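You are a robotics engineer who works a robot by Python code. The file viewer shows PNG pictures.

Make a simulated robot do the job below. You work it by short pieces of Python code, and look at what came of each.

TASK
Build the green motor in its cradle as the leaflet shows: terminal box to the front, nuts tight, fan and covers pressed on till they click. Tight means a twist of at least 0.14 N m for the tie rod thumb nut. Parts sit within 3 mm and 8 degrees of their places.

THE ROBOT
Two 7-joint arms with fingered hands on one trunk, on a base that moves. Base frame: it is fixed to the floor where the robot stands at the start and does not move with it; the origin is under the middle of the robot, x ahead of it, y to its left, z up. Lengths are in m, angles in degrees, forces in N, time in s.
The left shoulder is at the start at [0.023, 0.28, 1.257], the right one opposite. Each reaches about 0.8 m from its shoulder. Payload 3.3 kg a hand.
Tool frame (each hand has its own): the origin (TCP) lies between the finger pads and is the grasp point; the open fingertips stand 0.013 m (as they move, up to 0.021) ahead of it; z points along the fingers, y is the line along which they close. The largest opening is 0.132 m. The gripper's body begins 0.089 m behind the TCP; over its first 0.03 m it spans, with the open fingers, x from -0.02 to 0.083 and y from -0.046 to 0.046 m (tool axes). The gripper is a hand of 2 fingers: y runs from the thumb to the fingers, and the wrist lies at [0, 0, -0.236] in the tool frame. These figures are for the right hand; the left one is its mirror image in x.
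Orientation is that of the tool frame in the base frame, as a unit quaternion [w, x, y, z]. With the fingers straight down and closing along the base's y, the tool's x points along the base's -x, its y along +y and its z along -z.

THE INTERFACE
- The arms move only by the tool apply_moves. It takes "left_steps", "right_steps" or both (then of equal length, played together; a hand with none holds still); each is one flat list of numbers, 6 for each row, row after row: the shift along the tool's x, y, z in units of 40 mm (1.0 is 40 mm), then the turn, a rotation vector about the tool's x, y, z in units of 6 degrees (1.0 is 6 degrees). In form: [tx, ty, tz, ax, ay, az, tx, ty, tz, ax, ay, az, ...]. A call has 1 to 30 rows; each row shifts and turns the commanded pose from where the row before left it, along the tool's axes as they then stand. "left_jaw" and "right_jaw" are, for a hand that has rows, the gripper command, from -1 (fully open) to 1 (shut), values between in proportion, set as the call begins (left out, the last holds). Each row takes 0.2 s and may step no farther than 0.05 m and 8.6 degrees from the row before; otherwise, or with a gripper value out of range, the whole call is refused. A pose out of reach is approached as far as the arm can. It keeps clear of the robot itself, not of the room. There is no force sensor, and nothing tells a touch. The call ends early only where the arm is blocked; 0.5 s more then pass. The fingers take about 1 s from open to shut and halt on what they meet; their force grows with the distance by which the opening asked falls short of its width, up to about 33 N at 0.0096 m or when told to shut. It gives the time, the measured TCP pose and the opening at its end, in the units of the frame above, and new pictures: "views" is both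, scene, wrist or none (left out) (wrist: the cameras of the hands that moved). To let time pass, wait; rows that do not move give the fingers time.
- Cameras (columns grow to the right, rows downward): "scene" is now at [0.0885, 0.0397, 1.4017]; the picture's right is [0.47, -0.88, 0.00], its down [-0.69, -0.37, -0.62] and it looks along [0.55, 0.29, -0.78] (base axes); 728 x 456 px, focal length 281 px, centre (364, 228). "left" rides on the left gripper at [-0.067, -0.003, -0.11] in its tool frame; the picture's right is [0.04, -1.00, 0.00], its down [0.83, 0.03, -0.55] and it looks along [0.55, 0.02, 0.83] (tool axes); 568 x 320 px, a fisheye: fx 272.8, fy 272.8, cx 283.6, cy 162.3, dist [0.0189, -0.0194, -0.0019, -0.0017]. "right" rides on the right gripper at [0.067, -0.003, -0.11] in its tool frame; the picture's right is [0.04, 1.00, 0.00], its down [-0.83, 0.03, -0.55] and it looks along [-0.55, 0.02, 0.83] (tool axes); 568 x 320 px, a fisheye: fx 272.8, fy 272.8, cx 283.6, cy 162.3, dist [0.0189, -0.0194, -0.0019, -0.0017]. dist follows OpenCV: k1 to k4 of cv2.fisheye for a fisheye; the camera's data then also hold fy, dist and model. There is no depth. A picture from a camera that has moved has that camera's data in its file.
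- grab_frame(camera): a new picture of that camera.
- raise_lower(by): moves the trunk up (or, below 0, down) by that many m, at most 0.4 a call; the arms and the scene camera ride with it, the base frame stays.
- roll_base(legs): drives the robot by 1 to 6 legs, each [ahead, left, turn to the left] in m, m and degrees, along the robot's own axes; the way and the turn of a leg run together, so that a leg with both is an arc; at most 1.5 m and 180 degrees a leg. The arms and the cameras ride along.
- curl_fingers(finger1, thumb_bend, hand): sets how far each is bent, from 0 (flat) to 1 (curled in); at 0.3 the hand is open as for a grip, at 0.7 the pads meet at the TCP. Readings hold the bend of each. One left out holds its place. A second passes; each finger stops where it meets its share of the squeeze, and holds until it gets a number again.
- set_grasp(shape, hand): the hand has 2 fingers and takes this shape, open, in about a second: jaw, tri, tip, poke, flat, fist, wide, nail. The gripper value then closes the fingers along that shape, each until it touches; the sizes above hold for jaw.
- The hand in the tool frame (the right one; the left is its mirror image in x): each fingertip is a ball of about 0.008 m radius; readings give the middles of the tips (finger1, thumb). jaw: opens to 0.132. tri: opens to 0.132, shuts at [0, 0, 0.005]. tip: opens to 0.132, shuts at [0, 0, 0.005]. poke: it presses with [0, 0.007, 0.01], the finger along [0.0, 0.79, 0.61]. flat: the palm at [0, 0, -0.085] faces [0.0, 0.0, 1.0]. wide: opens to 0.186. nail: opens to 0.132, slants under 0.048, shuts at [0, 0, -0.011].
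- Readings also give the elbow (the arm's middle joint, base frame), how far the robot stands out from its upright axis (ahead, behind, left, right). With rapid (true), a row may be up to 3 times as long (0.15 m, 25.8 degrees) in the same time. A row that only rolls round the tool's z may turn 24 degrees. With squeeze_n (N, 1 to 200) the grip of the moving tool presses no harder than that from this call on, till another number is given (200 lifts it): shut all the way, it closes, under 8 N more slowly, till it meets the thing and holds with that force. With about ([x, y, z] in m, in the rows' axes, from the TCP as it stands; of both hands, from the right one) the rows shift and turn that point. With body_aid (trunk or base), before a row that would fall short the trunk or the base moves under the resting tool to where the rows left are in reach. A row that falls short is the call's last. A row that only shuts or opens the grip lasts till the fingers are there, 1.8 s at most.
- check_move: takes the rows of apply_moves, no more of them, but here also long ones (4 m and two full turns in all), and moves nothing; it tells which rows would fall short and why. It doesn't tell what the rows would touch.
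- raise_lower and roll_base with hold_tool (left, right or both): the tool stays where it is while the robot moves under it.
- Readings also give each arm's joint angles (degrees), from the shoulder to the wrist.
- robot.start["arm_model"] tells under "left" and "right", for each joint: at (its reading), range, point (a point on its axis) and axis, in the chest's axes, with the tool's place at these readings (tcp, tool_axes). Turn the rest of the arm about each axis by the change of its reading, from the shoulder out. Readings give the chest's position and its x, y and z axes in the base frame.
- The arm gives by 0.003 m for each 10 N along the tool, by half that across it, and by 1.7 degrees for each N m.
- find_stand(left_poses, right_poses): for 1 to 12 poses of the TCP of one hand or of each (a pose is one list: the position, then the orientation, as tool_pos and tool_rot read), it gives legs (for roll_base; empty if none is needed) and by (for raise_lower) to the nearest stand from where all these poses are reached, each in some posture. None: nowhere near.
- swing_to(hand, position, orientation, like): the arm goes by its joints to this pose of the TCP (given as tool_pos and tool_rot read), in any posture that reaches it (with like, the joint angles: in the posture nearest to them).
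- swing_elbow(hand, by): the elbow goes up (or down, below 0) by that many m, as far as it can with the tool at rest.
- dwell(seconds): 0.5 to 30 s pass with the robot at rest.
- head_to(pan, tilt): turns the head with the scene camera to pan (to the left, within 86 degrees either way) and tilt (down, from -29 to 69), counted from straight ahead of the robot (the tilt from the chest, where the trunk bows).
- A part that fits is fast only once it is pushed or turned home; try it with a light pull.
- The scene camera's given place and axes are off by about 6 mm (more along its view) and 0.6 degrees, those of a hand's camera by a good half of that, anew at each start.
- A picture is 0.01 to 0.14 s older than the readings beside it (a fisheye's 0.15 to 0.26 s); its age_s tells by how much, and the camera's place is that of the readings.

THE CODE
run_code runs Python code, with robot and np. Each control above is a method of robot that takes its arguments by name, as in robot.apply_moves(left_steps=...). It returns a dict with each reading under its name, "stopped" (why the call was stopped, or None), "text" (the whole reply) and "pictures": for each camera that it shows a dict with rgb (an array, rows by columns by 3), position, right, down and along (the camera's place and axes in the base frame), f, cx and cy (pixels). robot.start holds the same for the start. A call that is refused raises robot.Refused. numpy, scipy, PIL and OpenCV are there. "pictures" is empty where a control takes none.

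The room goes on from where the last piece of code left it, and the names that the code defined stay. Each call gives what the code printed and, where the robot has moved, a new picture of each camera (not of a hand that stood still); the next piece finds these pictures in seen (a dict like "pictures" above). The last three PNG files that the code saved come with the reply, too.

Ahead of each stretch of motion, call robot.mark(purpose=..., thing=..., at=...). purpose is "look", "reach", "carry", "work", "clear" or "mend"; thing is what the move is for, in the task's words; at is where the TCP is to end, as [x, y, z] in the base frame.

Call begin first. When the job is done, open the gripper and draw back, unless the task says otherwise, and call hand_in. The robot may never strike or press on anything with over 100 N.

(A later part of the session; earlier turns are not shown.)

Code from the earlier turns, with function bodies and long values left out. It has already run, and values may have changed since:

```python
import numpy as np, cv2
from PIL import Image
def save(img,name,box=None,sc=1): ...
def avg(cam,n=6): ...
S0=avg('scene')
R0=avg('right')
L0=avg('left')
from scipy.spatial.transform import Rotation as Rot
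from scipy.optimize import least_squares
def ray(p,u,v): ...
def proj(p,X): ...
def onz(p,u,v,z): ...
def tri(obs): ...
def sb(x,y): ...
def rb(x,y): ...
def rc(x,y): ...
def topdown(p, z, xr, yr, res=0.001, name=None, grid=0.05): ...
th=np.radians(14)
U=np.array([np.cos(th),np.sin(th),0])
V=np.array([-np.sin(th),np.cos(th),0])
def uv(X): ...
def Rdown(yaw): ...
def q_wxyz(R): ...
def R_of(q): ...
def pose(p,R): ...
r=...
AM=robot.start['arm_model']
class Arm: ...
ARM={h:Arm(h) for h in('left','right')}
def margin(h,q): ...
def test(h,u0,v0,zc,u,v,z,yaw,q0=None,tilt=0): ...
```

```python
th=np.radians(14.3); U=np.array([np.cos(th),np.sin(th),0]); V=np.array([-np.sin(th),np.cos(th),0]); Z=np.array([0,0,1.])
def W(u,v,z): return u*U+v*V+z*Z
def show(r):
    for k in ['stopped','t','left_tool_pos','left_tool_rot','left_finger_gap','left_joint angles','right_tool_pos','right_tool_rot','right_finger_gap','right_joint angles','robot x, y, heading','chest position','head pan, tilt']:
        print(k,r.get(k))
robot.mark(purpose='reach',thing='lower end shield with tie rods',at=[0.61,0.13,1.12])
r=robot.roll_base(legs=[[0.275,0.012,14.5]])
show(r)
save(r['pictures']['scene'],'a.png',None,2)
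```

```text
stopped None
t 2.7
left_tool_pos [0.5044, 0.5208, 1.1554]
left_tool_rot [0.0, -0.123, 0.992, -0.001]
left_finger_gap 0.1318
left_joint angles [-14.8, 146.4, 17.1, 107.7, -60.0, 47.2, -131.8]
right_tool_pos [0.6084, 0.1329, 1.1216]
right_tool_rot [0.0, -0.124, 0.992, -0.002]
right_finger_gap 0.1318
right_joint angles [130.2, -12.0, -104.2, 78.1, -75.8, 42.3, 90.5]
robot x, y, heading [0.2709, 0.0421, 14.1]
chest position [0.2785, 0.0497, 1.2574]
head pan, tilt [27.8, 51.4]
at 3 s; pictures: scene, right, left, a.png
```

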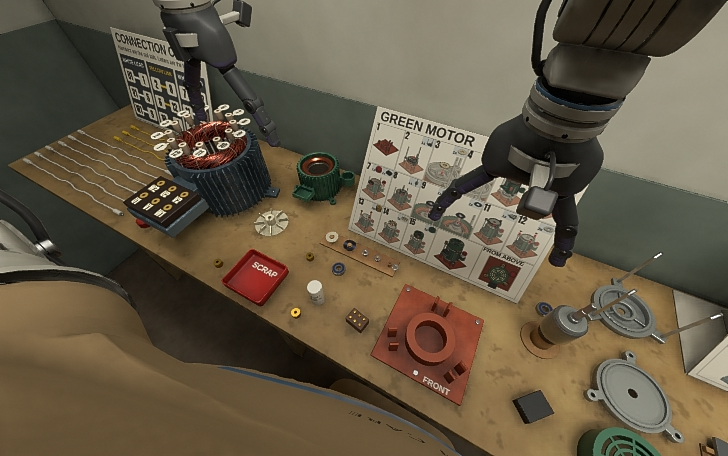

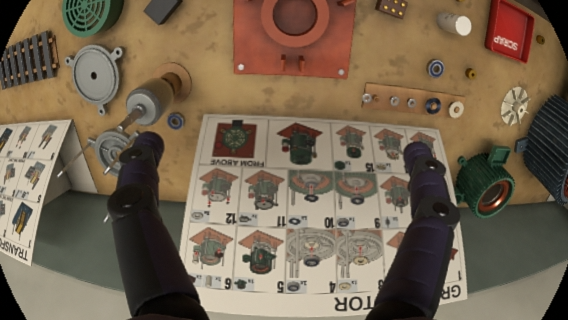

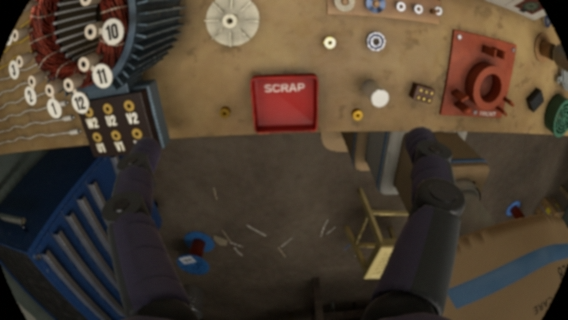

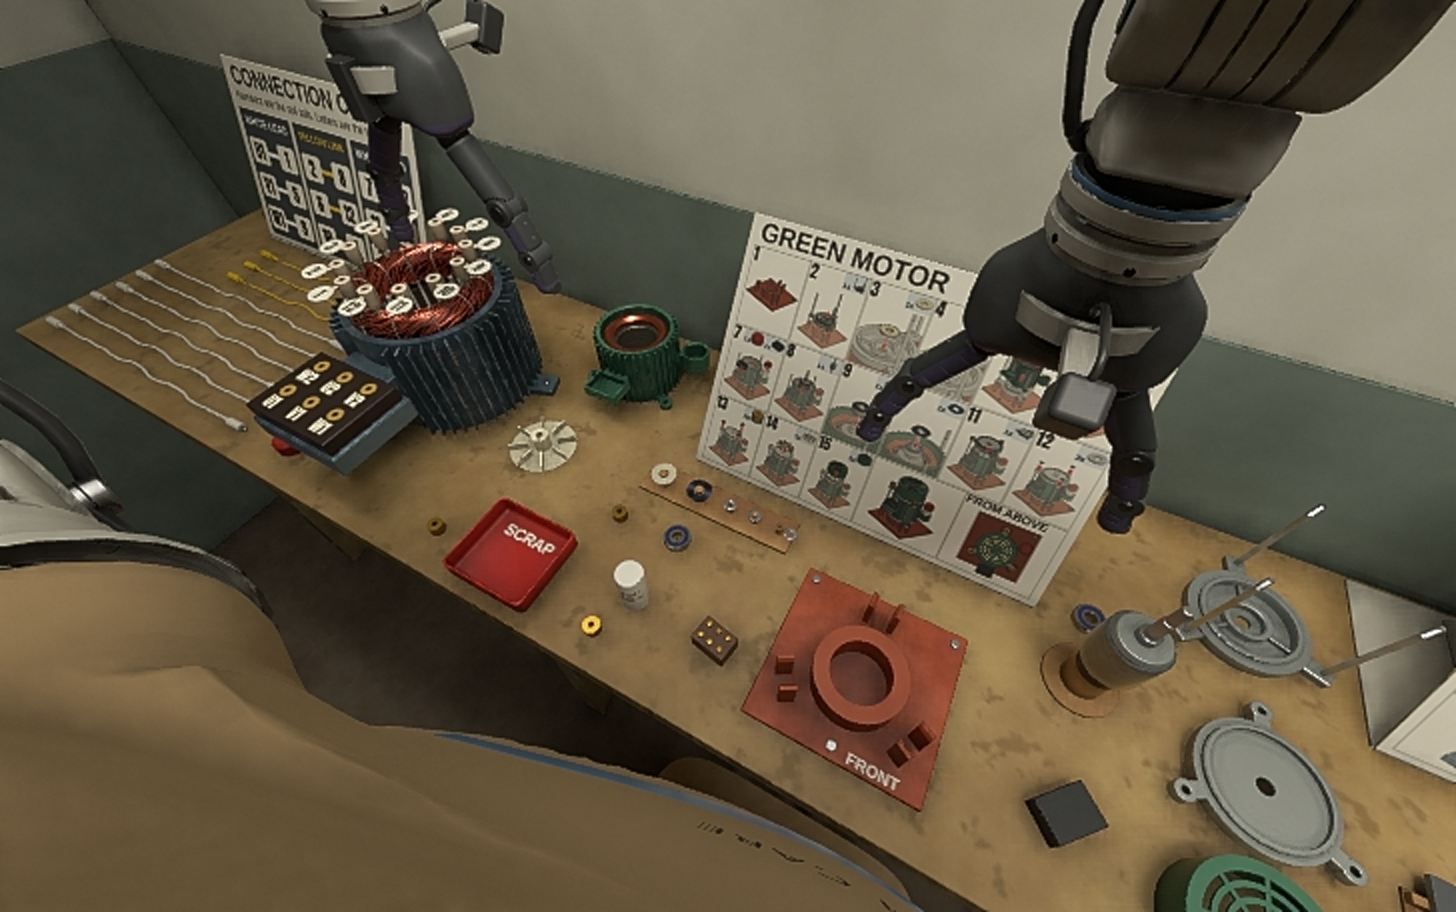

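```python
S1=avg('scene',4); R1=avg('right',12); L1=avg('left',8)
st1=r
# leaflet plane from corners
def virt(p,center,f=900,size=(1400,1000),up=Z,name=None,sharp=0):
    a=np.array(center,float)-p['position']; a/=np.linalg.norm(a)
    rt=np.cross(a,up); rt/=np.linalg.norm(rt); dn=np.cross(a,rt)
    xs,ys=np.meshgrid(np.arange(size[0])-size[0]/2,np.arange(size[1])-size[1]/2)
    P=p['position']+(a+xs[...,None]/f*rt+ys[...,None]/f*dn).reshape(-1,3)
    m=proj(p,P).reshape(size[1],size[0],2).astype(np.float32)
    im=cv2.remap(p['rgb'],m[...,0],m[...,1],cv2.INTER_LANCZOS4)
    if sharp:
        b=cv2.GaussianBlur(im.astype(np.float32),(0,0),f/p['f']*1.0); im=np.clip(im+sharp*(im-b),0,255).astype(np.uint8)
    if name: Image.fromarray(im).save(name)
    return dict(rgb=im,position=p['position'],right=rt,down=dn,along=a,f=f,cx=size[0]/2,cy=size[1]/2)
for n,a,b in [('BL',(465,274),(697,458)),]:
    print(tri([(S0,*sb(465,274)),(S1,697/2,458/2)]))
print(tri([(S0,345.5,58),(S1,757/2,213/2)]))
print(tri([(R0,*rb(1383,410)),(S1,1034/2,603/2)]))
def plane(p,O,ex,ey,w,h,res,name=None,sharp=0):
    xs,ys=np.meshgrid(np.arange(0,w,res),np.arange(0,h,res))
    P=(O+xs[...,None]*ex+ys[...,None]*ey).reshape(-1,3)
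    m=proj(p,P).reshape(*xs.shape,2).astype(np.float32)
    im=cv2.remap(p['rgb'],m[...,0],m[...,1],cv2.INTER_LANCZOS4)
    if sharp:
        b=cv2.GaussianBlur(im.astype(np.float32),(0,0),4); im=np.clip(im+sharp*(im-b),0,255).astype(np.uint8)
    if name: Image.fromarray(im).save(name)
    return im
BL=tri([(S0,*sb(465,274)),(S1,697/2,458/2)])[0];TL=tri([(S0,345.5,58),(S1,757/2,213/2)])[0]
ey=(BL-TL)/np.linalg.norm(BL-TL)
plane(R1,TL,-V,ey,0.42,0.31,0.00027,'a.png',0.8)
plane(S1,TL,-V,ey,0.42,0.31,0.00027,'b.png',0)
```

```text
(array([0.6543, 0.435 , 0.8357]), [array([0.3, 0.1]), array([-0.3, -0.2])])
(array([0.7989, 0.4697, 1.0929]), [array([0.1, 0.1]), array([-0.1, -0.2])])
(array([0.7634, 0.0322, 0.8174]), [array([-1.5,  1. ]), array([-2.1, -0.1])])
at 3 s; pictures: a.png, b.png
```

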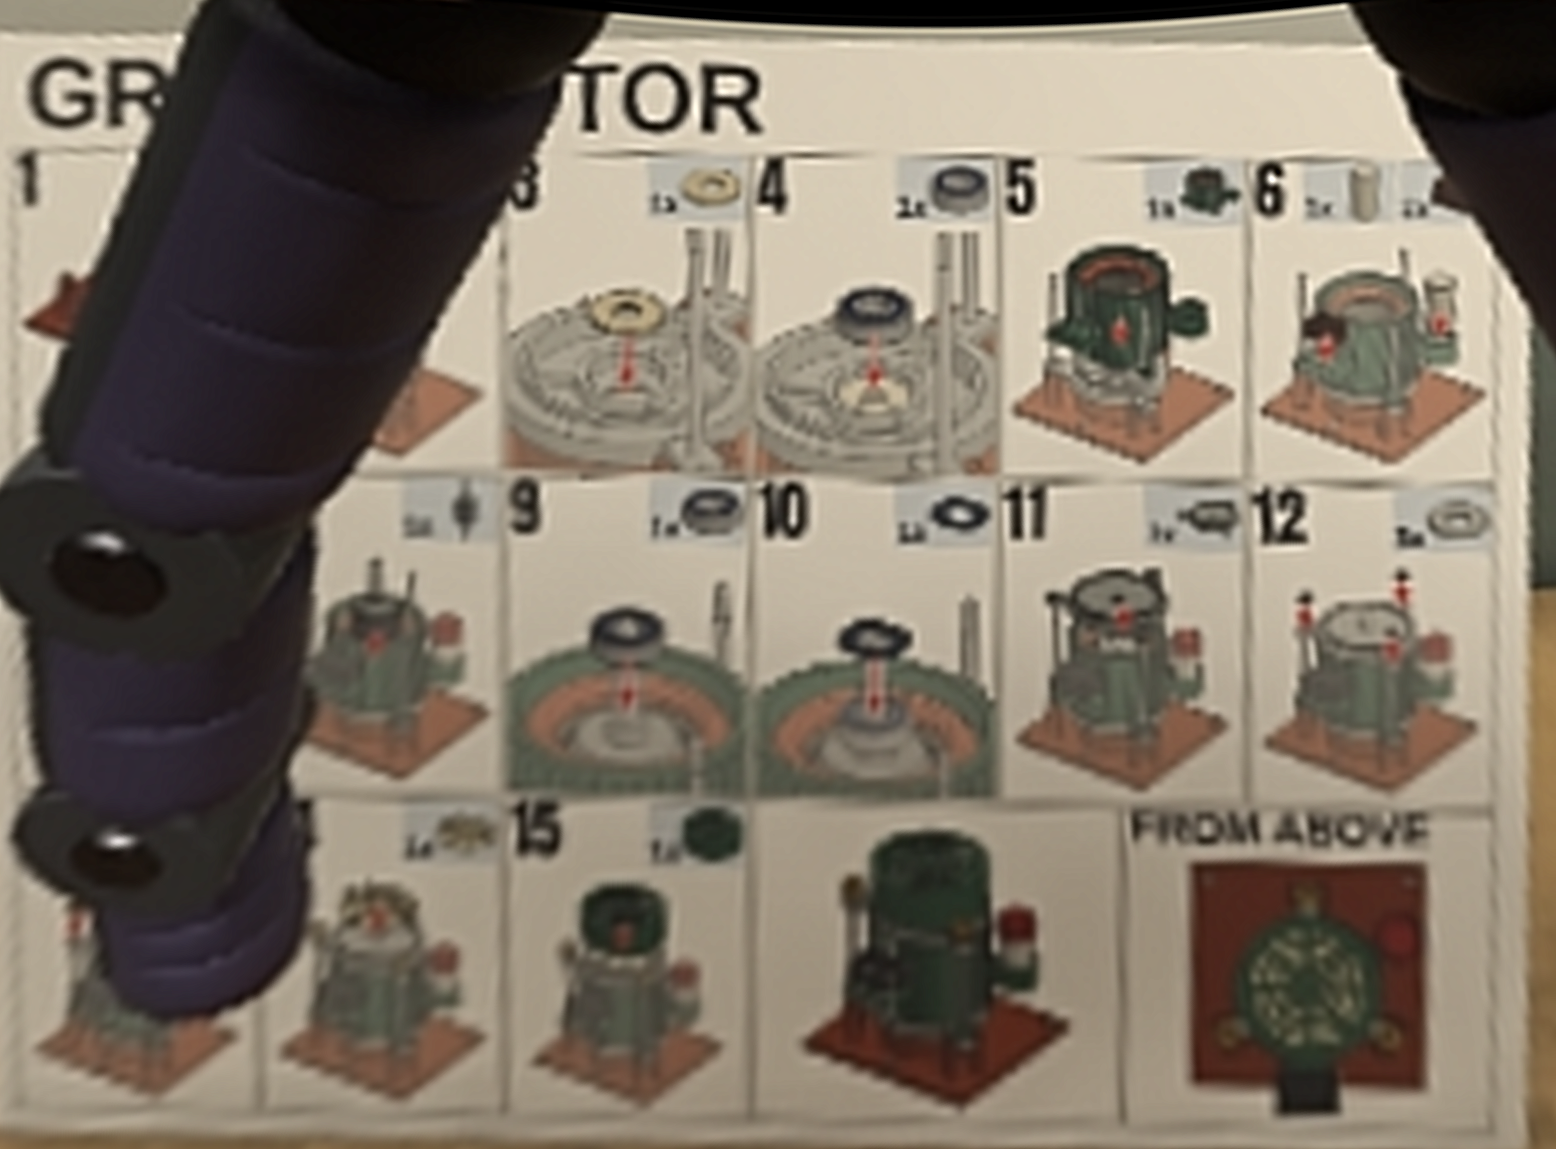

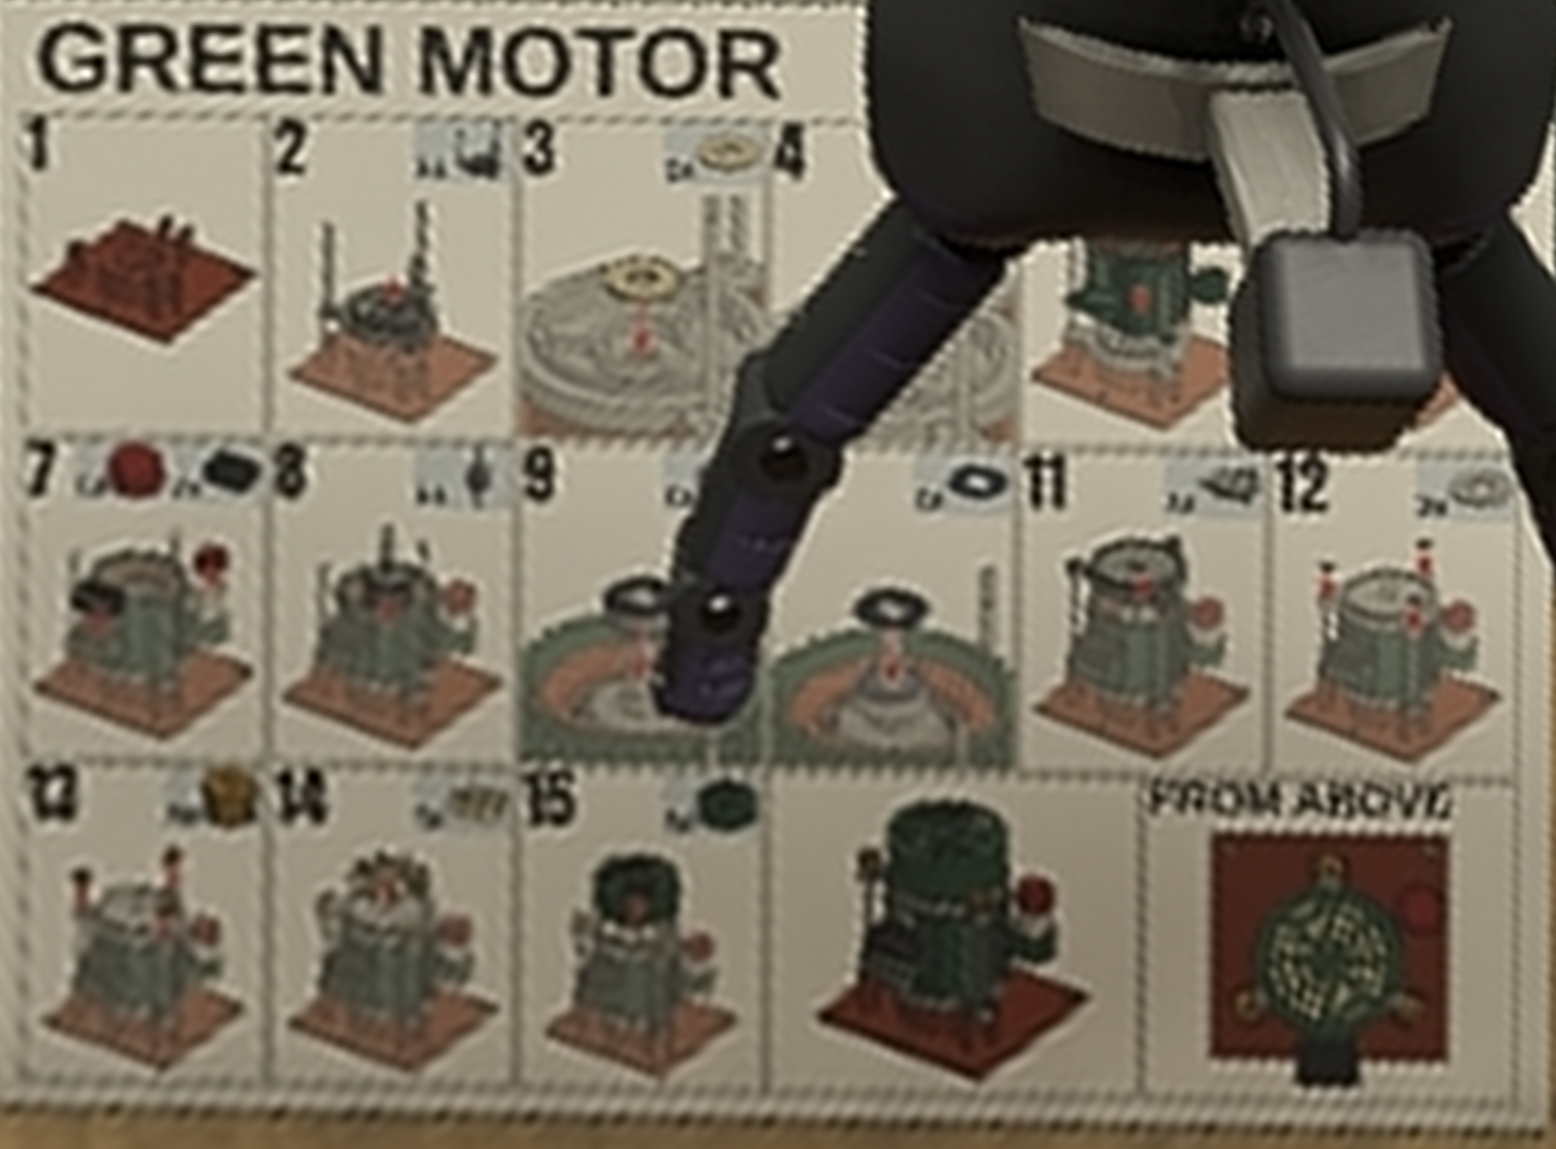

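```python
VIEWS={}
def addview(name,cam,p): p=dict(p); p['cam']=cam; p['name']=name; VIEWS[name]=p; return p
for n,c in [('S0','scene'),('R0','right'),('L0','left'),('S1','scene'),('R1','right'),('L1','left')]: addview(n,c,globals()[n])
CAL={c:np.zeros(6) for c in('scene','right','left')}
DV={}
def cor(p,cal=None,dv=None):
    if isinstance(p,str): p=VIEWS[p]
    c=CAL[p['cam']] if cal is None else cal
    d=DV.get(p.get('name'),np.zeros(6)) if dv is None else dv
    M=np.stack([p['right'],p['down'],p['along']],1); M=Rot.from_matrix(M).as_matrix()
    q=dict(p); q['position']=p['position']+M@(c[:3]+d[:3]); M2=M@Rot.from_rotvec(c[3:]+d[3:]).as_matrix()
    q['right'],q['down'],q['along']=M2.T
    return q
def tdb(p,z,ur,vr,res=0.001,name=None,grid=0.0,interp=cv2.INTER_CUBIC,gain=1):
    us=np.arange(ur[1],ur[0],-res); vs=np.arange(vr[1],vr[0],-res)
    A,B=np.meshgrid(us,vs,indexing='ij')
    P=A.reshape(-1,1)*U+B.reshape(-1,1)*V+z*Z
    m=proj(p,P).reshape(*A.shape,2).astype(np.float32)
    behind=((P-p['position'])@p['along']).reshape(A.shape)<0.0
    m[behind]=-10
    im=cv2.remap(p['rgb'],m[...,0],m[...,1],interp)
    if gain!=1: im=np.clip(im.astype(float)*gain,0,255).astype(np.uint8)
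    if grid:
        ov=im.copy()
        for g in np.arange(np.ceil(ur[0]/grid)*grid,ur[1],grid):
            r=int(round((ur[1]-g)/res)); cv2.line(ov,(0,r),(im.shape[1],r),(0,255,255),1); cv2.putText(im,'%.3f'%g,(2,r-2),0,0.42,(255,255,255),1)
        for g in np.arange(np.ceil(vr[0]/grid)*grid,vr[1],grid):
            c=int(round((vr[1]-g)/res)); cv2.line(ov,(c,0),(c,im.shape[0]),(0,255,255),1); cv2.putText(im,'%.3f'%g,(c+2,12),0,0.42,(255,255,255),1)
        im=cv2.addWeighted(im,0.8,ov,0.2,0)
    if name: Image.fromarray(im).save(name)
    return im
ZT=0.835
ims=[tdb(cor(n),ZT,(0.42,0.92),(-0.5,0.9),0.001,None,0.1) for n in['S0','R0','S1','R1','L1']]
Image.fromarray(np.vstack(ims[2:4])).save('a.png');Image.fromarray(np.vstack([ims[0],ims[4]])).save('b.png')
```

```text
at 3 s; pictures: a.png, b.png
```

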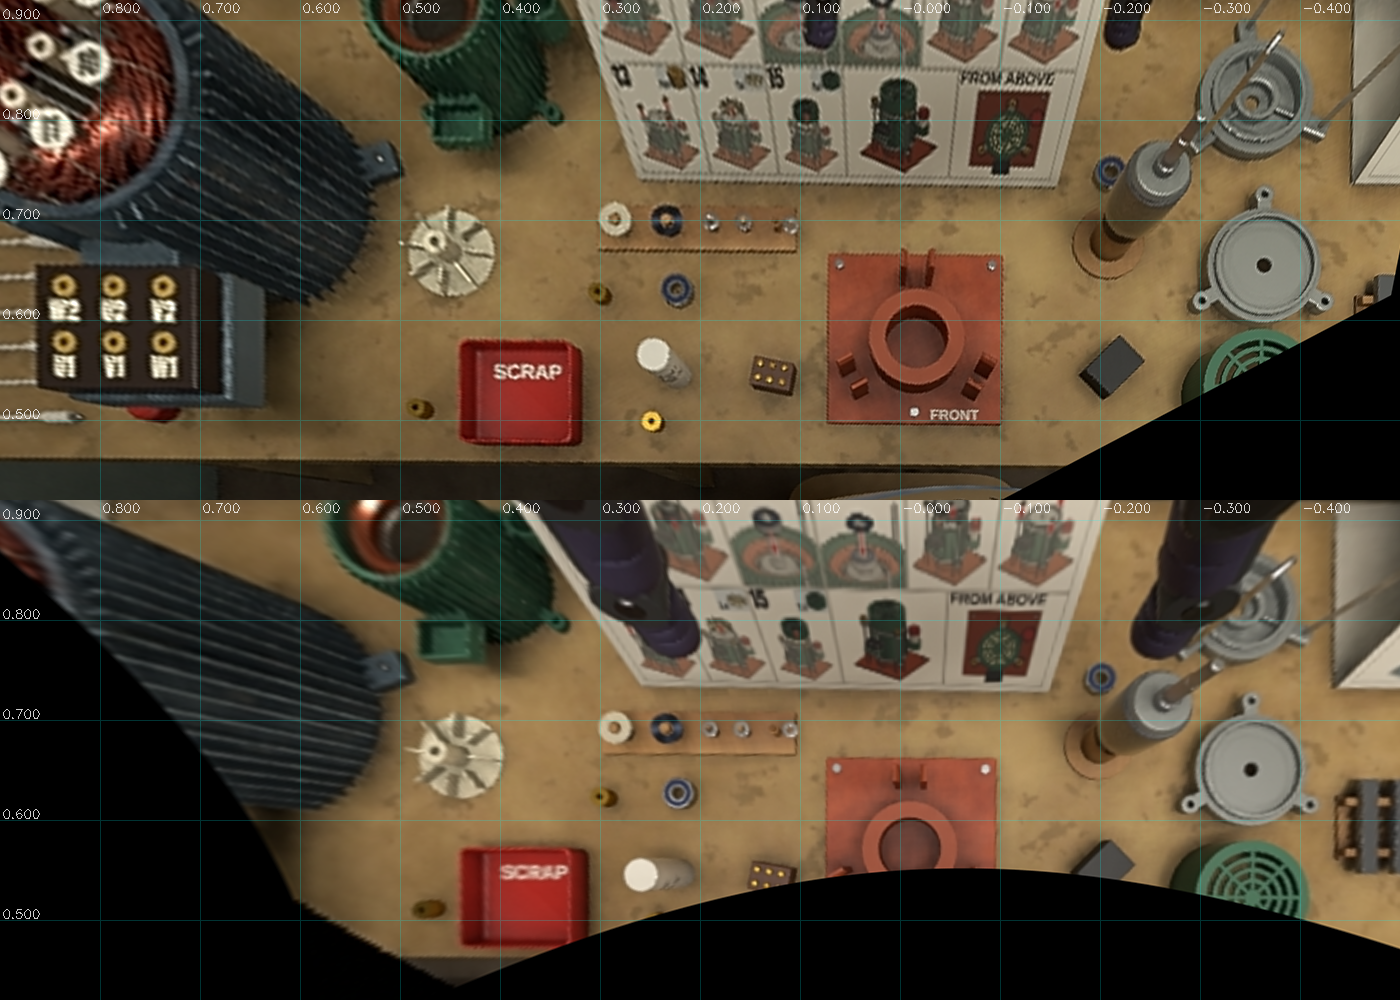

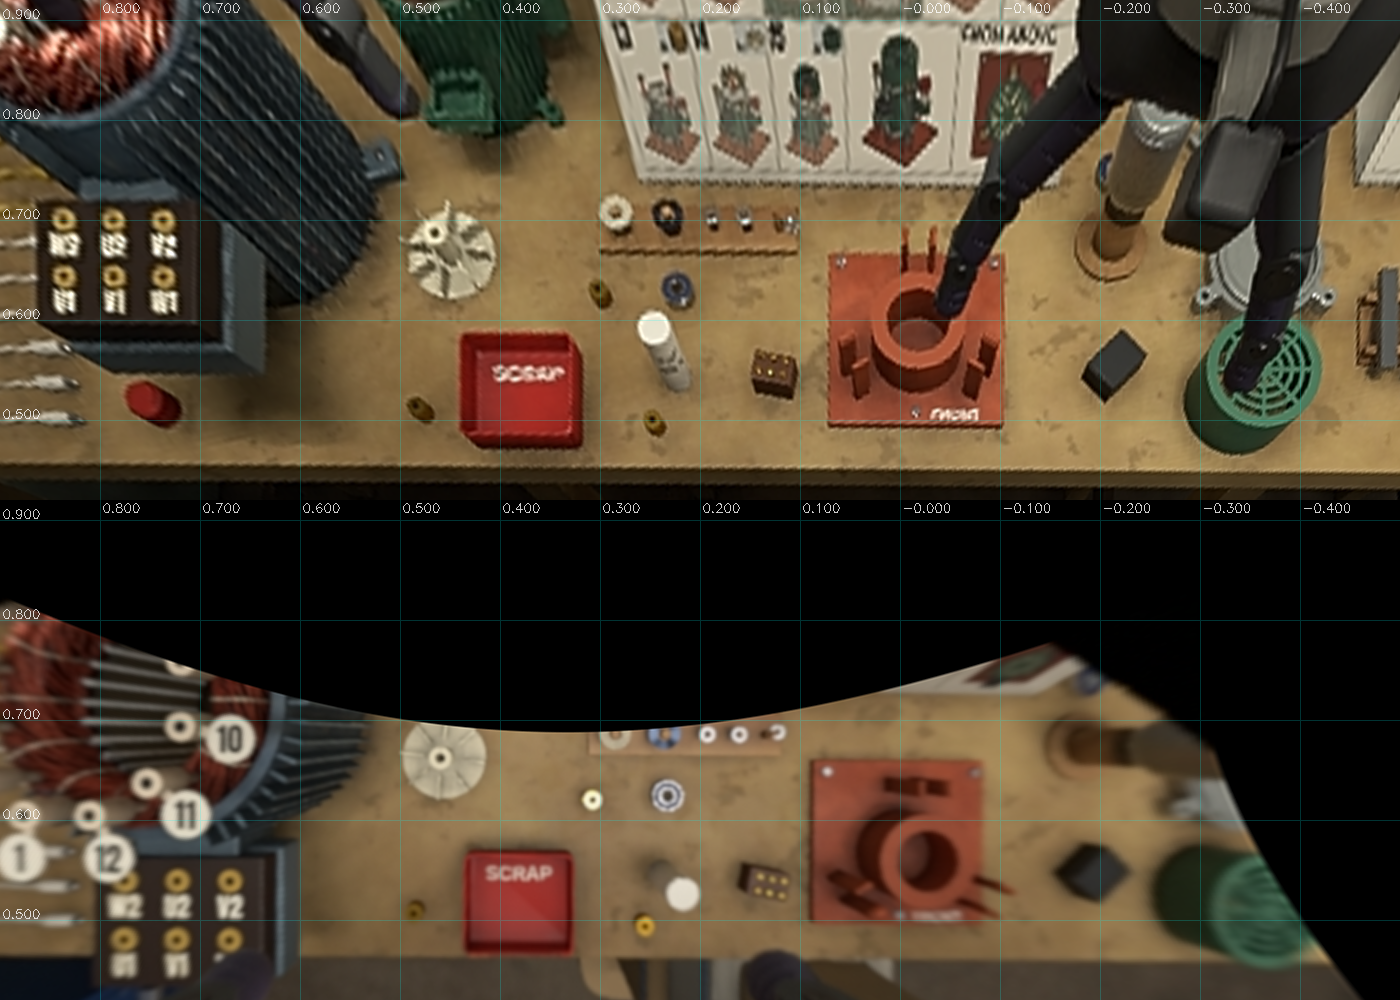

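```python
def rays(p,uvs):
    uvs=np.atleast_2d(np.array(uvs,float))
    x=(uvs[:,0]-p['cx'])/p['f']; y=(uvs[:,1]-p['cy'])/p.get('fy',p['f'])
    if p.get('model')=='fisheye':
        rd=np.hypot(x,y); t=rd.copy(); k=p['dist']
        for i in range(8):
            f=t*(1+k[0]*t**2+k[1]*t**4+k[2]*t**6+k[3]*t**8)-rd
            df=1+3*k[0]*t**2+5*k[1]*t**4+7*k[2]*t**6+9*k[3]*t**8
            t-=f/df
        s=np.sin(t)/np.maximum(rd,1e-9); d=np.stack([x*s,y*s,np.cos(t)],1)
    else: d=np.stack([x,y,np.ones_like(x)],1)
    d=d@np.stack([p['right'],p['down'],p['along']])
    return d/np.linalg.norm(d,axis=1)[:,None]
def onzs(p,uvs,z):
    d=rays(p,uvs); return p['position']+d*((z-p['position'][2])/d[:,2])[:,None]
UR=(0.46,1.0);VR=(-0.75,0.75);RES=0.0007
TD={}
def prep(n):
    p=cor(n); im=tdb(p,ZT,UR,VR,RES).astype(np.float32)
    b=cv2.GaussianBlur(im,(0,0),1.5)+1e-3
    rg=b[...,0]/b[...,1]; bg=b[...,2]/b[...,1]
    m=(rg>1.08)&(rg<1.42)&(bg>0.45)&(bg<0.83)&(b[...,1]>55)
    g=np.log(b.mean(2)+5)
    TD[n]=(g,m,p)
    return im,m
MATCH={}
def match(a,b,half=16,search=8,step=14,thr=0.8):
    ga,ma,pa=TD[a];gb,mb,pb=TD[b]
    ha=ga-cv2.GaussianBlur(ga,(0,0),8);hb=gb-cv2.GaussianBlur(gb,(0,0),8)
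    k=np.ones((2*half+9,)*2,np.uint8)
    ok=cv2.erode(ma.astype(np.uint8),k)&cv2.erode(mb.astype(np.uint8),k)
    out=[];H=half+search
    for r in range(H,ga.shape[0]-H,step):
        for c in range(H,ga.shape[1]-H,step):
            if not ok[r,c]: continue
            T=ha[r-half:r+half+1,c-half:c+half+1]
            if T.std()<0.012: continue
            N=cv2.matchTemplate(hb[r-H:r+H+1,c-H:c+H+1],T,cv2.TM_CCOEFF_NORMED)
            i,j=np.unravel_index(N.argmax(),N.shape)
            if N[i,j]<thr or i in(0,2*search) or j in(0,2*search): continue
            Hs=np.array([[N[i+1,j]-2*N[i,j]+N[i-1,j],(N[i+1,j+1]-N[i+1,j-1]-N[i-1,j+1]+N[i-1,j-1])/4],[0,N[i,j+1]-2*N[i,j]+N[i,j-1]]]);Hs[1,0]=Hs[0,1]
            ev=np.linalg.eigvalsh(-Hs)
            if ev[0]<0.006: continue
            d=-np.linalg.solve(Hs,[(N[i+1,j]-N[i-1,j])/2,(N[i,j+1]-N[i,j-1])/2])
            Xa=W(UR[1]-r*RES,VR[1]-c*RES,ZT); Xb=W(UR[1]-(r+i-search+d[0])*RES,VR[1]-(c+j-search+d[1])*RES,ZT)
            out.append(np.r_[proj(pa,Xa),proj(pb,Xb)])
    if len(out)>=3: MATCH[a,b]=np.array(out)
    elif (a,b) in MATCH: del MATCH[a,b]
    return len(out)
names=list(VIEWS)
ms=[prep(n) for n in names]
Image.fromarray(np.vstack([(im*(0.4+0.6*m[...,None])).astype(np.uint8)[::2,::2] for im,m in ms])).save('a.png')
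import itertools
for a,b in itertools.combinations(names,2): print(a,b,match(a,b,search=22),end='; ')
```

```text
S0 R0 208; S0 L0 15; S0 S1 366; S0 R1 210; S0 L1 40; R0 L0 1; R0 S1 173; R0 R1 154; R0 L1 1; L0 S1 3; L0 R1 0; L0 L1 4; S1 R1 278; S1 L1 56; R1 L1 3;
at 3 s; pictures: none, as the robot has not moved
```

```python
PTS={}   # name -> list of (view,u,v) free 3D points
CAMS=['scene','right','left']
def BA(verbose=True,sdv=(0.0004,0.06),extra=None):
    global ZT
    vn=sorted({v for k in MATCH for v in k}|{o[0] for l in PTS.values() for o in l})
    def unpack(x):
        cal={c:x[6*i:6*i+6]*1e-3 for i,c in enumerate(CAMS)}
        dv={n:x[19+6*i:25+6*i]*1e-3 for i,n in enumerate(vn)}
        return cal,dv,0.835+x[18]*1e-3
    def res(x,rep=False):
        cal,dv,z=unpack(x); P={n:cor(n,cal[VIEWS[n]['cam']],dv[n]) for n in vn}; R=[]
        for (a,b),m in MATCH.items():
            Xa=onzs(P[a],m[:,:2],z);Xb=onzs(P[b],m[:,2:],z)
            da=np.linalg.norm(Xa-P[a]['position'],axis=1);db=np.linalg.norm(Xb-P[b]['position'],axis=1)
            sg=np.hypot(da**2/(P[a]['position'][2]-z),db**2/(P[b]['position'][2]-z))/275*0.15
            e=(Xa-Xb)[:,:2]/sg[:,None]*min(1,(25/len(m))**.5)
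            R.append(e.ravel())
            if rep: print(a,b,len(m),'med mm %.2f'%(np.median(np.linalg.norm((Xa-Xb)[:,:2],axis=1))*1e3),end=' | ')
        for n,l in PTS.items():
            X,_=tri([(P[v],a,b) for v,a,b in l])
            R.append(np.concatenate([(proj(P[v],X)-[a,b])/0.35 for v,a,b in l]))
        for c in CAMS:
            R.append(cal[c]/np.r_[[0.006 if c=='scene' else 0.003]*3,[np.radians(0.6 if c=='scene' else 0.35)]*3]*0.8)
        for n in vn: R.append(dv[n]/np.r_[[sdv[0]]*3,[np.radians(sdv[1])]*3])
        if extra: R.append(extra(cal))
        return np.concatenate(R)
    x0=np.concatenate([CAL[c]*1e3 for c in CAMS]+[[(ZT-0.835)*1e3]]+[DV.get(n,np.zeros(6))*1e3 for n in vn])
    s=least_squares(res,x0,loss='soft_l1',f_scale=1.5,max_nfev=25)
    cal,dv,z=unpack(s.x); CAL.update(cal); DV.update(dv); ZT=z
    cov=np.linalg.inv(s.jac.T@s.jac); sd=np.sqrt(np.diag(cov))
    if verbose:
        res(s.x,True); print()
        for i,c in enumerate(CAMS): print(c,np.round(cal[c][:3]*1e3,2),np.round(np.degrees(cal[c][3:]),2),'+-',np.round(sd[6*i:6*i+3],2),np.round(np.degrees(sd[6*i+3:6*i+6]/1e3),2))
        print('ZT',z,sd[18])
        for n in vn: print(n,np.round(dv[n][:3]*1e3,2),np.round(np.degrees(dv[n][3:]),2),end=' | ')
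        print()
BA()
for n in names: prep(n)
for a,b in itertools.combinations(names,2): match(a,b,search=5,thr=0.7)
BA()
```

```text
S0 R0 208 med mm 0.54 | S0 L0 15 med mm 0.87 | S0 S1 366 med mm 0.35 | S0 R1 210 med mm 0.50 | S0 L1 40 med mm 0.67 | R0 S1 173 med mm 0.54 | R0 R1 154 med mm 0.47 | L0 S1 3 med mm 0.39 | L0 L1 4 med mm 0.37 | S1 R1 278 med mm 0.45 | S1 L1 56 med mm 0.45 | R1 L1 3 med mm 19.47 | 
scene [-4.02 -0.38  5.76] [-0.6  -0.27 -0.03] +- [3.2  2.72 3.42] [0.09 0.13 0.15]
right [ 1.98 -0.03 -5.18] [ 0.3  -0.11 -0.07] +- [3.45 2.68 3.46] [0.09 0.11 0.15]
left [ 7.47 -3.41  0.71] [-0.43 -0.53 -0.52] +- [2.76 3.14 2.63] [0.24 0.15 0.16]
ZT 0.8217742677816459 3.5115488727516495
L0 [-0.   -0.09  0.02] [0.01 0.01 0.01] | L1 [ 0.05  0.05 -0.01] [-0.02 -0.02 -0.02] | R0 [ 0.08 -0.14 -0.19] [ 0.01 -0.02  0.03] | R1 [-0.06  0.14  0.14] [-0.    0.02 -0.03] | S0 [ 0.11 -0.16 -0.14] [ 0.03  0.03 -0.01] | S1 [-0.12  0.16  0.16] [-0.03 -0.03  0.01] | 
S0 R0 418 med mm 0.60 | S0 L0 32 med mm 0.83 | S0 S1 449 med mm 0.43 | S0 R1 374 med mm 0.43 | S0 L1 86 med mm 0.68 | R0 S1 265 med mm 0.48 | R0 R1 187 med mm 0.53 | L0 S1 13 med mm 0.54 | L0 L1 14 med mm 0.97 | S1 R1 417 med mm 0.40 | S1 L1 104 med mm 0.51 | R1 L1 46 med mm 0.56 | R0 L0 9 med mm 1.55 | R0 L1 35 med mm 0.76 | 
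scene [-2.18  1.88  7.39] [-0.58 -0.25 -0.03] +- [2.77 2.56 2.86] [0.08 0.12 0.13]
right [-0.01 -0.4  -2.6 ] [ 0.36 -0.14 -0.08] +- [2.91 2.6  2.86] [0.07 0.1  0.14]
left [ 1.14 -1.21 -0.5 ] [-0.02  0.38 -0.08] +- [2.24 2.52 2.5 ] [0.16 0.13 0.14]
ZT 0.8180211764338771 3.0564183679418035
L0 [-0.2  -0.22  0.11] [ 0.03  0.03 -0.04] | L1 [ 0.22  0.21 -0.12] [-0.03 -0.03  0.04] | R0 [-0.04 -0.18 -0.39] [ 0.   -0.02  0.03] | R1 [0.04 0.17 0.34] [ 0.    0.01 -0.03] | S0 [ 0.2  -0.13 -0.01] [0.03 0.02 0.  ] | S1 [-0.21  0.14  0.03] [-0.03 -0.02 -0.  ] |
at 3 s; pictures: none, as the robot has not moved
```

```python
def crop(n,X,half,sc=None,out=480,gain=1):
    p=cor(n); c=proj(p,X); x0,y0=int(round(c[0]-half)),int(round(c[1]-half)); sc=out/(2*half)
    M=np.array([[1/sc,0,x0],[0,1/sc,y0]])
    im=cv2.warpAffine(p['rgb'],M,(out,out),flags=cv2.INTER_CUBIC|cv2.WARP_INVERSE_MAP)
    if gain!=1: im=np.clip(im*float(gain),0,255).astype(np.uint8)
    return im,(x0,y0,sc)
def ticks(im,x0,y0,sc,step=10):
    im=im.copy()
    for x in range((x0//step+1)*step,int(x0+im.shape[1]/sc),step):
        c=int((x-x0)*sc); cv2.line(im,(c,0),(c,8),(0,255,255),1); cv2.putText(im,str(x),(c-10,20),0,0.35,(255,255,255),1)
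    for y in range((y0//step+1)*step,int(y0+im.shape[0]/sc),step):
        c=int((y-y0)*sc); cv2.line(im,(0,c),(8,c),(0,255,255),1); cv2.putText(im,str(y),(10,c+4),0,0.35,(255,255,255),1)
    return im
# virtual upright views: easier to read and to triangulate
VV={}
def vv(key,n,X,span,size=700,sharp=0.0,gain=1,curves=(),pts=()):
    p=cor(n); d=np.linalg.norm(np.array(X)-p['position'])
    a=(np.array(X)-p['position'])/d
    up=Z if abs(a[2])<0.97 else U
    q=virt(p,X,f=size*d/span,size=(size,size),up=up,sharp=sharp); q['src']=n; q['srcp']=p; VV[key]=q
    im=np.clip(q['rgb']*float(gain),0,255).astype(np.uint8)
    for i,c in enumerate(curves):
        m=proj(q,c).reshape(-1,2); cv2.polylines(im,[np.round(m*16).astype(np.int32)],False,[(255,0,255),(0,255,255),(255,255,0),(0,255,0)][i%4],1,cv2.LINE_AA,4)
    for X_ in pts:
        m=proj(q,X_); cv2.drawMarker(im,(int(round(m[0])),int(round(m[1]))),(255,0,0),cv2.MARKER_CROSS,9,1)
    cv2.putText(im,'%s:%s'%(key,n),(4,14),0,0.5,(255,255,255),1)
    return im
def src(key,x,y):
    q=VV[key]; return (q['src'],*proj(q['srcp'],q['position']+ray(q,x,y)))
def T(*obs,name=None):
    l=[src(*o) for o in obs]
    if name: PTS[name]=l
    X,e=tri([(cor(v),a,b) for v,a,b in l]); return uv(X),np.round(np.array(e).ravel(),1)
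def Zp(key,x,y,z): v,a,b=src(key,x,y); return uv(onz(cor(v),a,b,z))
def sv(ims,name): Image.fromarray(np.hstack(ims)).save(name)
def circ(u,v,z,r,a0=0,a1=360,n=73): a=np.radians(np.linspace(a0,a1,n)); return W(u,v,z)+r*(np.cos(a)[:,None]*U+np.sin(a)[:,None]*V)
X=W(0.825,-0.35,0.88)
sv([vv('a','S1',X,0.24),vv('b','R0',X,0.24)],'a.png')
sv([vv('c','R1',X,0.24),vv('d','S1',W(0.585,-0.015,0.84),0.22)],'b.png')
sv([vv('e','R0',W(0.585,-0.015,0.84),0.22),vv('f','L1',W(0.585,-0.015,0.84),0.22)],'c.png')
```

```text
at 3 s; pictures: a.png, b.png, c.png
```

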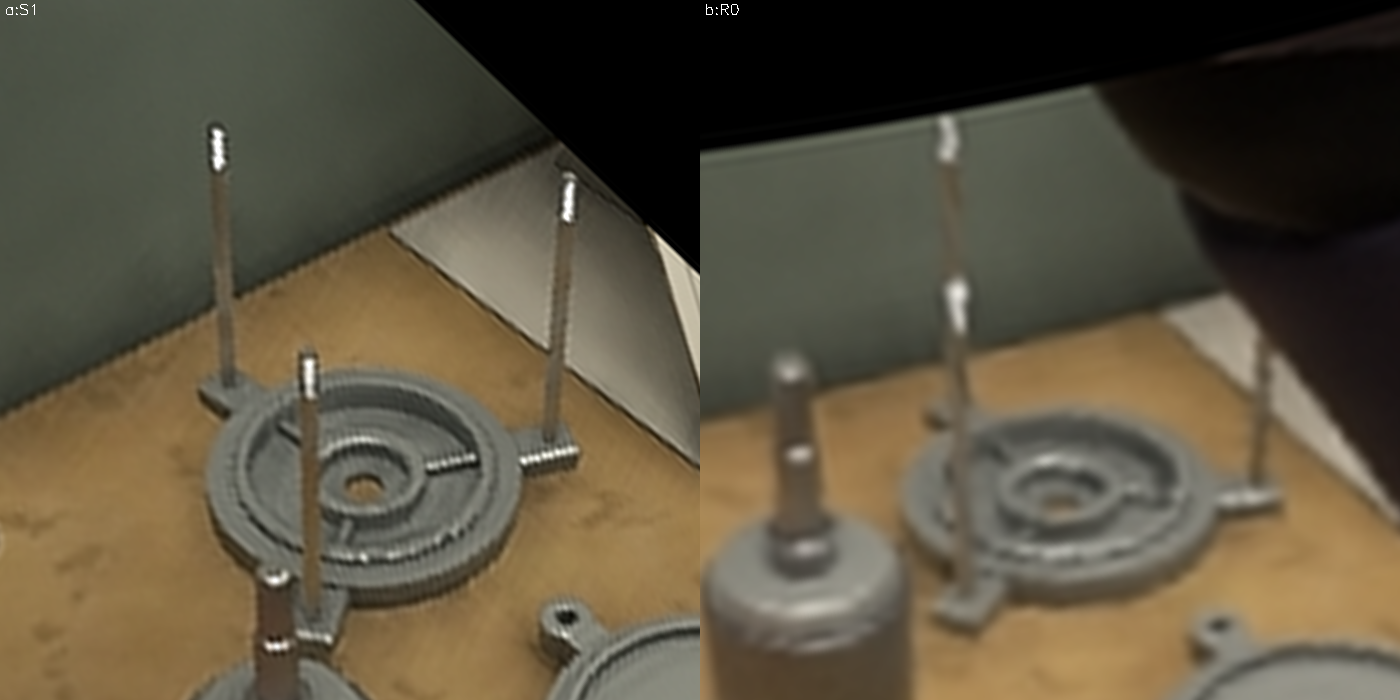

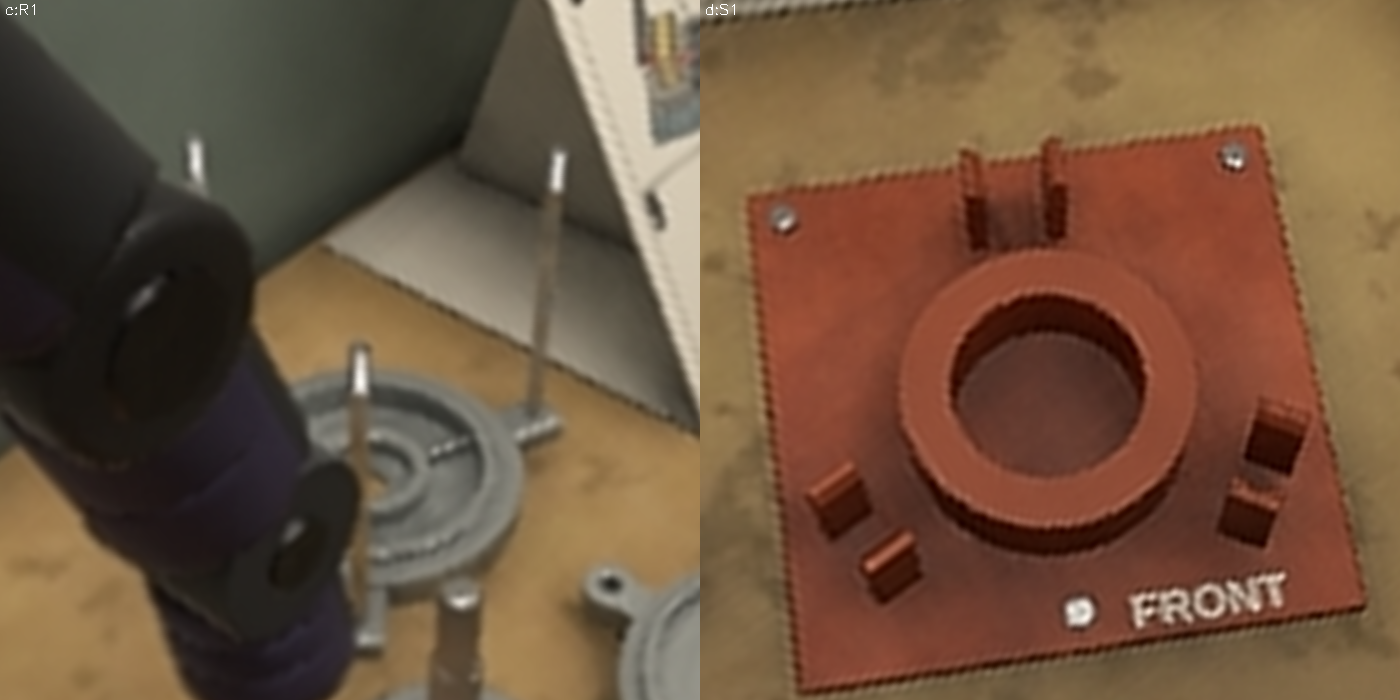

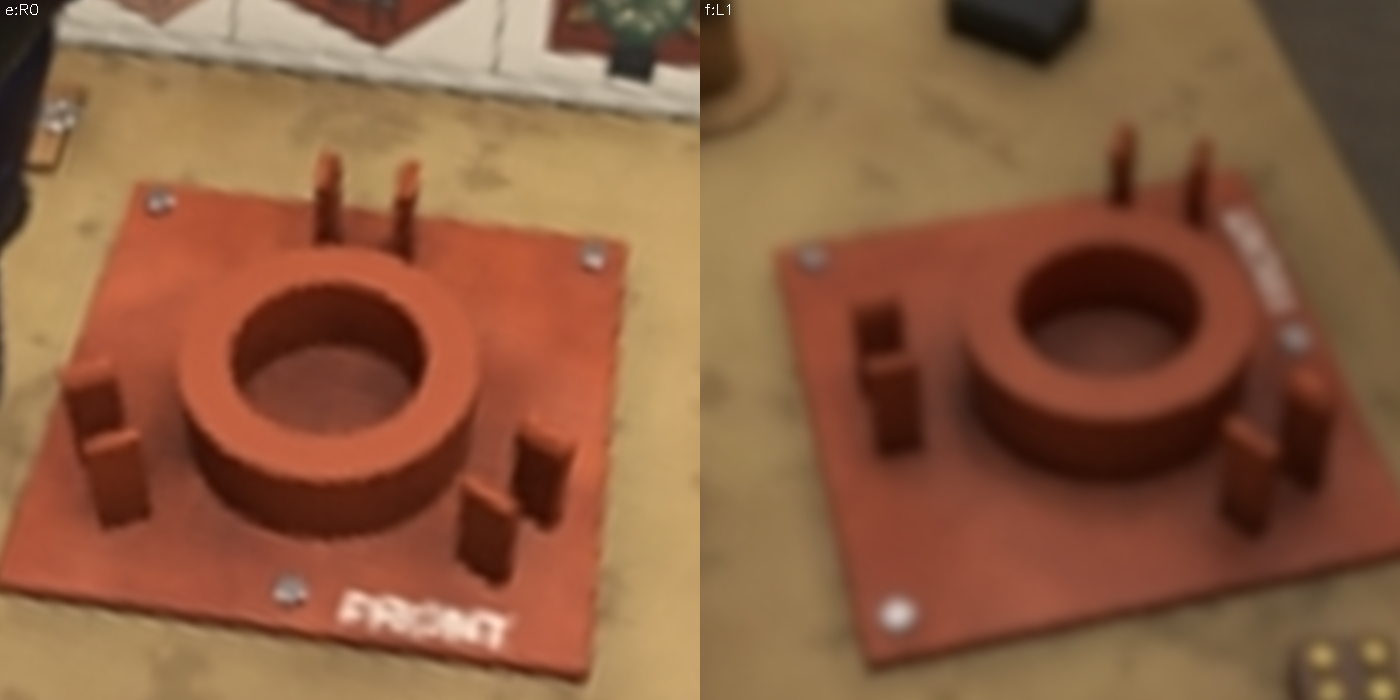

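```python
print('rod back top',*T(('a',217,128),('b',247,120),('c',194,139)))
print('rod FL top',*T(('a',309,352),('b',255,283),('c',361,349)))
print('rod FR top',*T(('a',570,176),('c',560,151)))
print('rod FR base',*T(('a',551,437),('b',559,482),('c',534,411)))
print('rod FL base',*T(('a',313,615),('b',266,592)))
print('rod back base',*T(('a',228,384),('b',257,410)))
print('shield ctr',*T(('a',365,473),('b',361,484)))
print('rotor top',*T(('a',276,575),('b',91,365),('c',459,590)))
print('screws',*T(('d',83,218),('e',160,202),('f',197,615),name='sBL'))
print('screws',*T(('d',534,156),('e',594,257),('f',114,259),name='sBR'))
print('screws',*T(('d',379,611),('e',289,590),('f',595,338),name='sF'))
print('corner FR',*T(('d',665,603),('e',587,674)))
print('ring ctr',*T(('d',349,385),('e',329,358),('f',409,310)))
print('fork back L',*T(('d',271,170),('e',329,163),('f',192,365)))
print('fork back R',*T(('d',352,160),('e',407,173),('f',176,308)))
print('fork FL 1',*T(('d',133,481),('e',87,370),('f',549,435)))
print('fork FL 2',*T(('d',187,549),('e',111,440),('f',607,384)))
print('fork FR 1',*T(('d',585,407),('e',547,430),('f',425,135)))
print('fork FR 2',*T(('d',557,489),('e',489,494),('f',503,150)))
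```

```text
rod back top [ 0.884  -0.3399  0.9451] [ 0.1 -0.1 -0.1  0.1  0.2 -0.3]
rod FL top [ 0.7739 -0.293   0.9441] [-0.5  0.2 -0.3  0.2  0.1  0.2]
rod FR top [ 0.7878 -0.4127  0.9457] [-0.4  0.3 -0.1  0.4]
rod FR base [ 0.7885 -0.4142  0.8283] [ 0.3  0.   0.1 -0.   0.1 -0.1]
rod FL base [ 0.773  -0.2928  0.8303] [ 0.3  0.1  0.2 -0.1]
rod back base [ 0.8893 -0.3431  0.8231] [-0. -0. -0.  0.]
shield ctr [ 0.8129 -0.3476  0.8325] [ 0.4  0.1  0.2 -0.1]
rotor top [ 0.6763 -0.2065  0.9876] [ 0.2 -0.4  0.  -0.2 -0.  -0.4]
screws [0.6502 0.0637 0.8274] [ 0.1  0.1  0.1  0.1 -0.1  0. ]
screws [ 0.6491 -0.0879  0.8276] [ 0.1  0.2  0.2 -0.   0.1 -0.1]
screws [ 0.5037 -0.0111  0.8281] [-0.   0.1 -0.   0.1 -0.1  0. ]
corner FR [ 0.4936 -0.0984  0.8234] [-0.1 -0.  -0.1  0.1]
ring ctr [ 0.5672 -0.0117  0.8568] [-0.1 -0.1 -0.  -0.1  0.1 -0. ]
fork back L [0.6382 0.0017 0.8661] [-0.1 -0.1  0.2 -0.7  0.7 -0.2]
fork back R [ 0.6383 -0.0237  0.8654] [-0.1 -0.2  0.2 -0.8  0.7 -0.2]
fork FL 1 [0.5444 0.0554 0.8657] [ 0.1 -0.1 -0.1  0.2 -0.3  0.2]
fork FL 2 [0.5216 0.042  0.8659] [ 0.4 -0.  -0.1  0.4 -0.6  0.4]
fork FR 1 [ 0.5439 -0.0783  0.868 ] [-0.5  0.6 -0.   0.3  0.2 -0.3]
fork FR 2 [ 0.5207 -0.0651  0.8671] [-0.6  0.5 -0.2  0.6  0.1 -0.2]
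at 3 s; pictures: none, as the robot has not moved
```

```python
from scipy.spatial.transform import Slerp
LAST={'r':st1}
def Rt(h,yaw=0,tilt=0,roll=0):
    # yaw 0: camera on the robot's side, fingers closing along v; tilt>0: fingers point away from the camera side; roll about tool x
    if h=='right': return Rdown(14.3+yaw)*Rot.from_euler('y',-tilt,degrees=True)*Rot.from_euler('x',roll,degrees=True)
    return Rdown(194.3+yaw)*Rot.from_euler('y',tilt,degrees=True)*Rot.from_euler('x',roll,degrees=True)
def meas(h,r=None):
    r=r or LAST['r']; return np.array(r[h+'_tool_pos']),R_of(r[h+'_tool_rot'])
CMD={h:meas(h) for h in('left','right')}
def ytr(h,R):
    M=(Rt(h).inv()*R).as_euler('ZYX',degrees=True)
    return np.round([-M[0],-M[1] if h=='right' else M[1],M[2]],2)
def rep(h,r=None):
    r=r or LAST['r']; p,R=meas(h,r); cp,cR=CMD[h]
    print(h,'t',r['t'],'stop',r['stopped'],'uvz',uv(p),'ytr',ytr(h,R),'err mm',np.round(uv(p-cp)*1e3,1),'deg',np.round(np.degrees((cR.inv()*R).as_rotvec()),2),'gap',r[h+'_finger_gap'],'tips',r[h+'_fingertips'],'q',r[h+'_joint angles'])
def path(start,wps,vmax=0.04,wmax=7.0,blend=0.03,ease=True,nmin=1):
    # wps: list of (pos,R); dense polyline with rounded corners, sampled in rows
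    P=[start[0]]+[np.array(w[0],float) for w in wps]; Rs=[start[1]]+[w[1] for w in wps]
    L=[max(np.linalg.norm(P[i+1]-P[i])/vmax,np.degrees((Rs[i].inv()*Rs[i+1]).magnitude())/wmax,1e-6) for i in range(len(wps))]
    S=np.r_[0,np.cumsum(L)]; sl=Slerp(S,Rot.concatenate(Rs))
    def lin(s): return np.array([np.interp(s,S,[p[k] for p in P]) for k in range(3)])
    def pos(s):
        for i in range(1,len(P)-1):
            b=min(blend/vmax,L[i-1]/2,L[i]/2)
            if b>0 and abs(s-S[i])<b:
                t=(s-S[i]+b)/(2*b); return (1-t)**2*lin(S[i]-b)+2*t*(1-t)*P[i]+t*t*lin(S[i]+b)
        return lin(s)
    tot=S[-1]
    if ease and tot>1.5:
        n=max(int(np.ceil(tot+1.2)),nmin); w=np.ones(n); w[0]=0.5; w[-1]=0.35
        if n>3: w[-2]=0.75
        while tot/w.sum()>1.0001: w=np.insert(w,len(w)//2,1.)
    else: w=np.ones(max(nmin,int(np.ceil(tot-1e-9))))
    ss=np.clip(np.cumsum(w)/w.sum()*tot,0,tot)
    return [(pos(s),sl(s)) for s in ss]
def rows(start,pl):
    out=[];p,R=start
    for q,Q in pl:
        out+=list(R.inv().apply(q-p)/0.04)+list(np.degrees((R.inv()*Q).as_rotvec())/6); p,R=q,Q
    return [float(round(a,5)) for a in out]
def chk(h,wps,**k):
    pl=path(CMD[h],wps,**k)
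    if len(pl)>30: pl=[pl[int(i)] for i in np.linspace(0,len(pl)-1,30)]
    r=robot.check_move(**{h+'_steps':rows(CMD[h],pl)}); print(len(pl),'rows:',r['text']); return r
def jawv(gap): return float(np.clip(1-2*gap/0.132,-1,1))
def play(pls,jaw=None,**kw):
    # pls: {hand: list of poses}
    n=max(len(p) for p in pls.values()); pls={h:p+[p[-1]]*(n-len(p)) for h,p in pls.items()}
    for i in range(0,n,30):
        a=dict(kw)
        for h,p in pls.items():
            a[h+'_steps']=rows(CMD[h],p[i:i+30])
            if jaw and h in jaw and i==0: a[h+'_jaw']=jaw[h]
        r=robot.apply_moves(**a); LAST['r']=r
        for h,p in pls.items(): CMD[h]=p[min(i+30,n)-1]
        if r['stopped']:
            print('STOPPED',r['text'][:1500]); break
    for h in pls: rep(h)
    return r
def go(h,wps,jaw=None,kw={},**k):
    return play({h:path(CMD[h],wps,**k)},None if jaw is None else {h:jaw},**kw)
def grip(h,jaw,n=1,**kw): return play({h:[CMD[h]]*n},{h:jaw},**kw)
def mark(purpose,thing,X): robot.mark(purpose=purpose,thing=thing,at=[float(round(a,4)) for a in X])
def shot(name,cam,n=4):
    p=addview(name,cam,avg(cam,n)); p['read']={k:v for k,v in LAST['r'].items() if k not in('pictures','text')}; return p
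for tl in(8,12,16,20):
    R=Rt('right',6.9,tl)
    chk('right',[(W(0.765,-0.35,1.0),R),(W(0.815,-0.3485,0.975),R),(W(0.815,-0.3485,0.835),R)])
```

```text
16 rows: every row is in reach
right fingertips at the last pose, as now bent (base frame): [[0.85, -0.069, 0.83], [0.903, -0.207, 0.83]]
16 rows: every row is in reach
right fingertips at the last pose, as now bent (base frame): [[0.85, -0.068, 0.83], [0.904, -0.206, 0.83]]
16 rows: every row is in reach
right fingertips at the last pose, as now bent (base frame): [[0.851, -0.068, 0.83], [0.904, -0.206, 0.83]]
16 rows: every row is in reach
right fingertips at the last pose, as now bent (base frame): [[0.851, -0.068, 0.831], [0.904, -0.206, 0.83]]
at 3 s; pictures: scene
```

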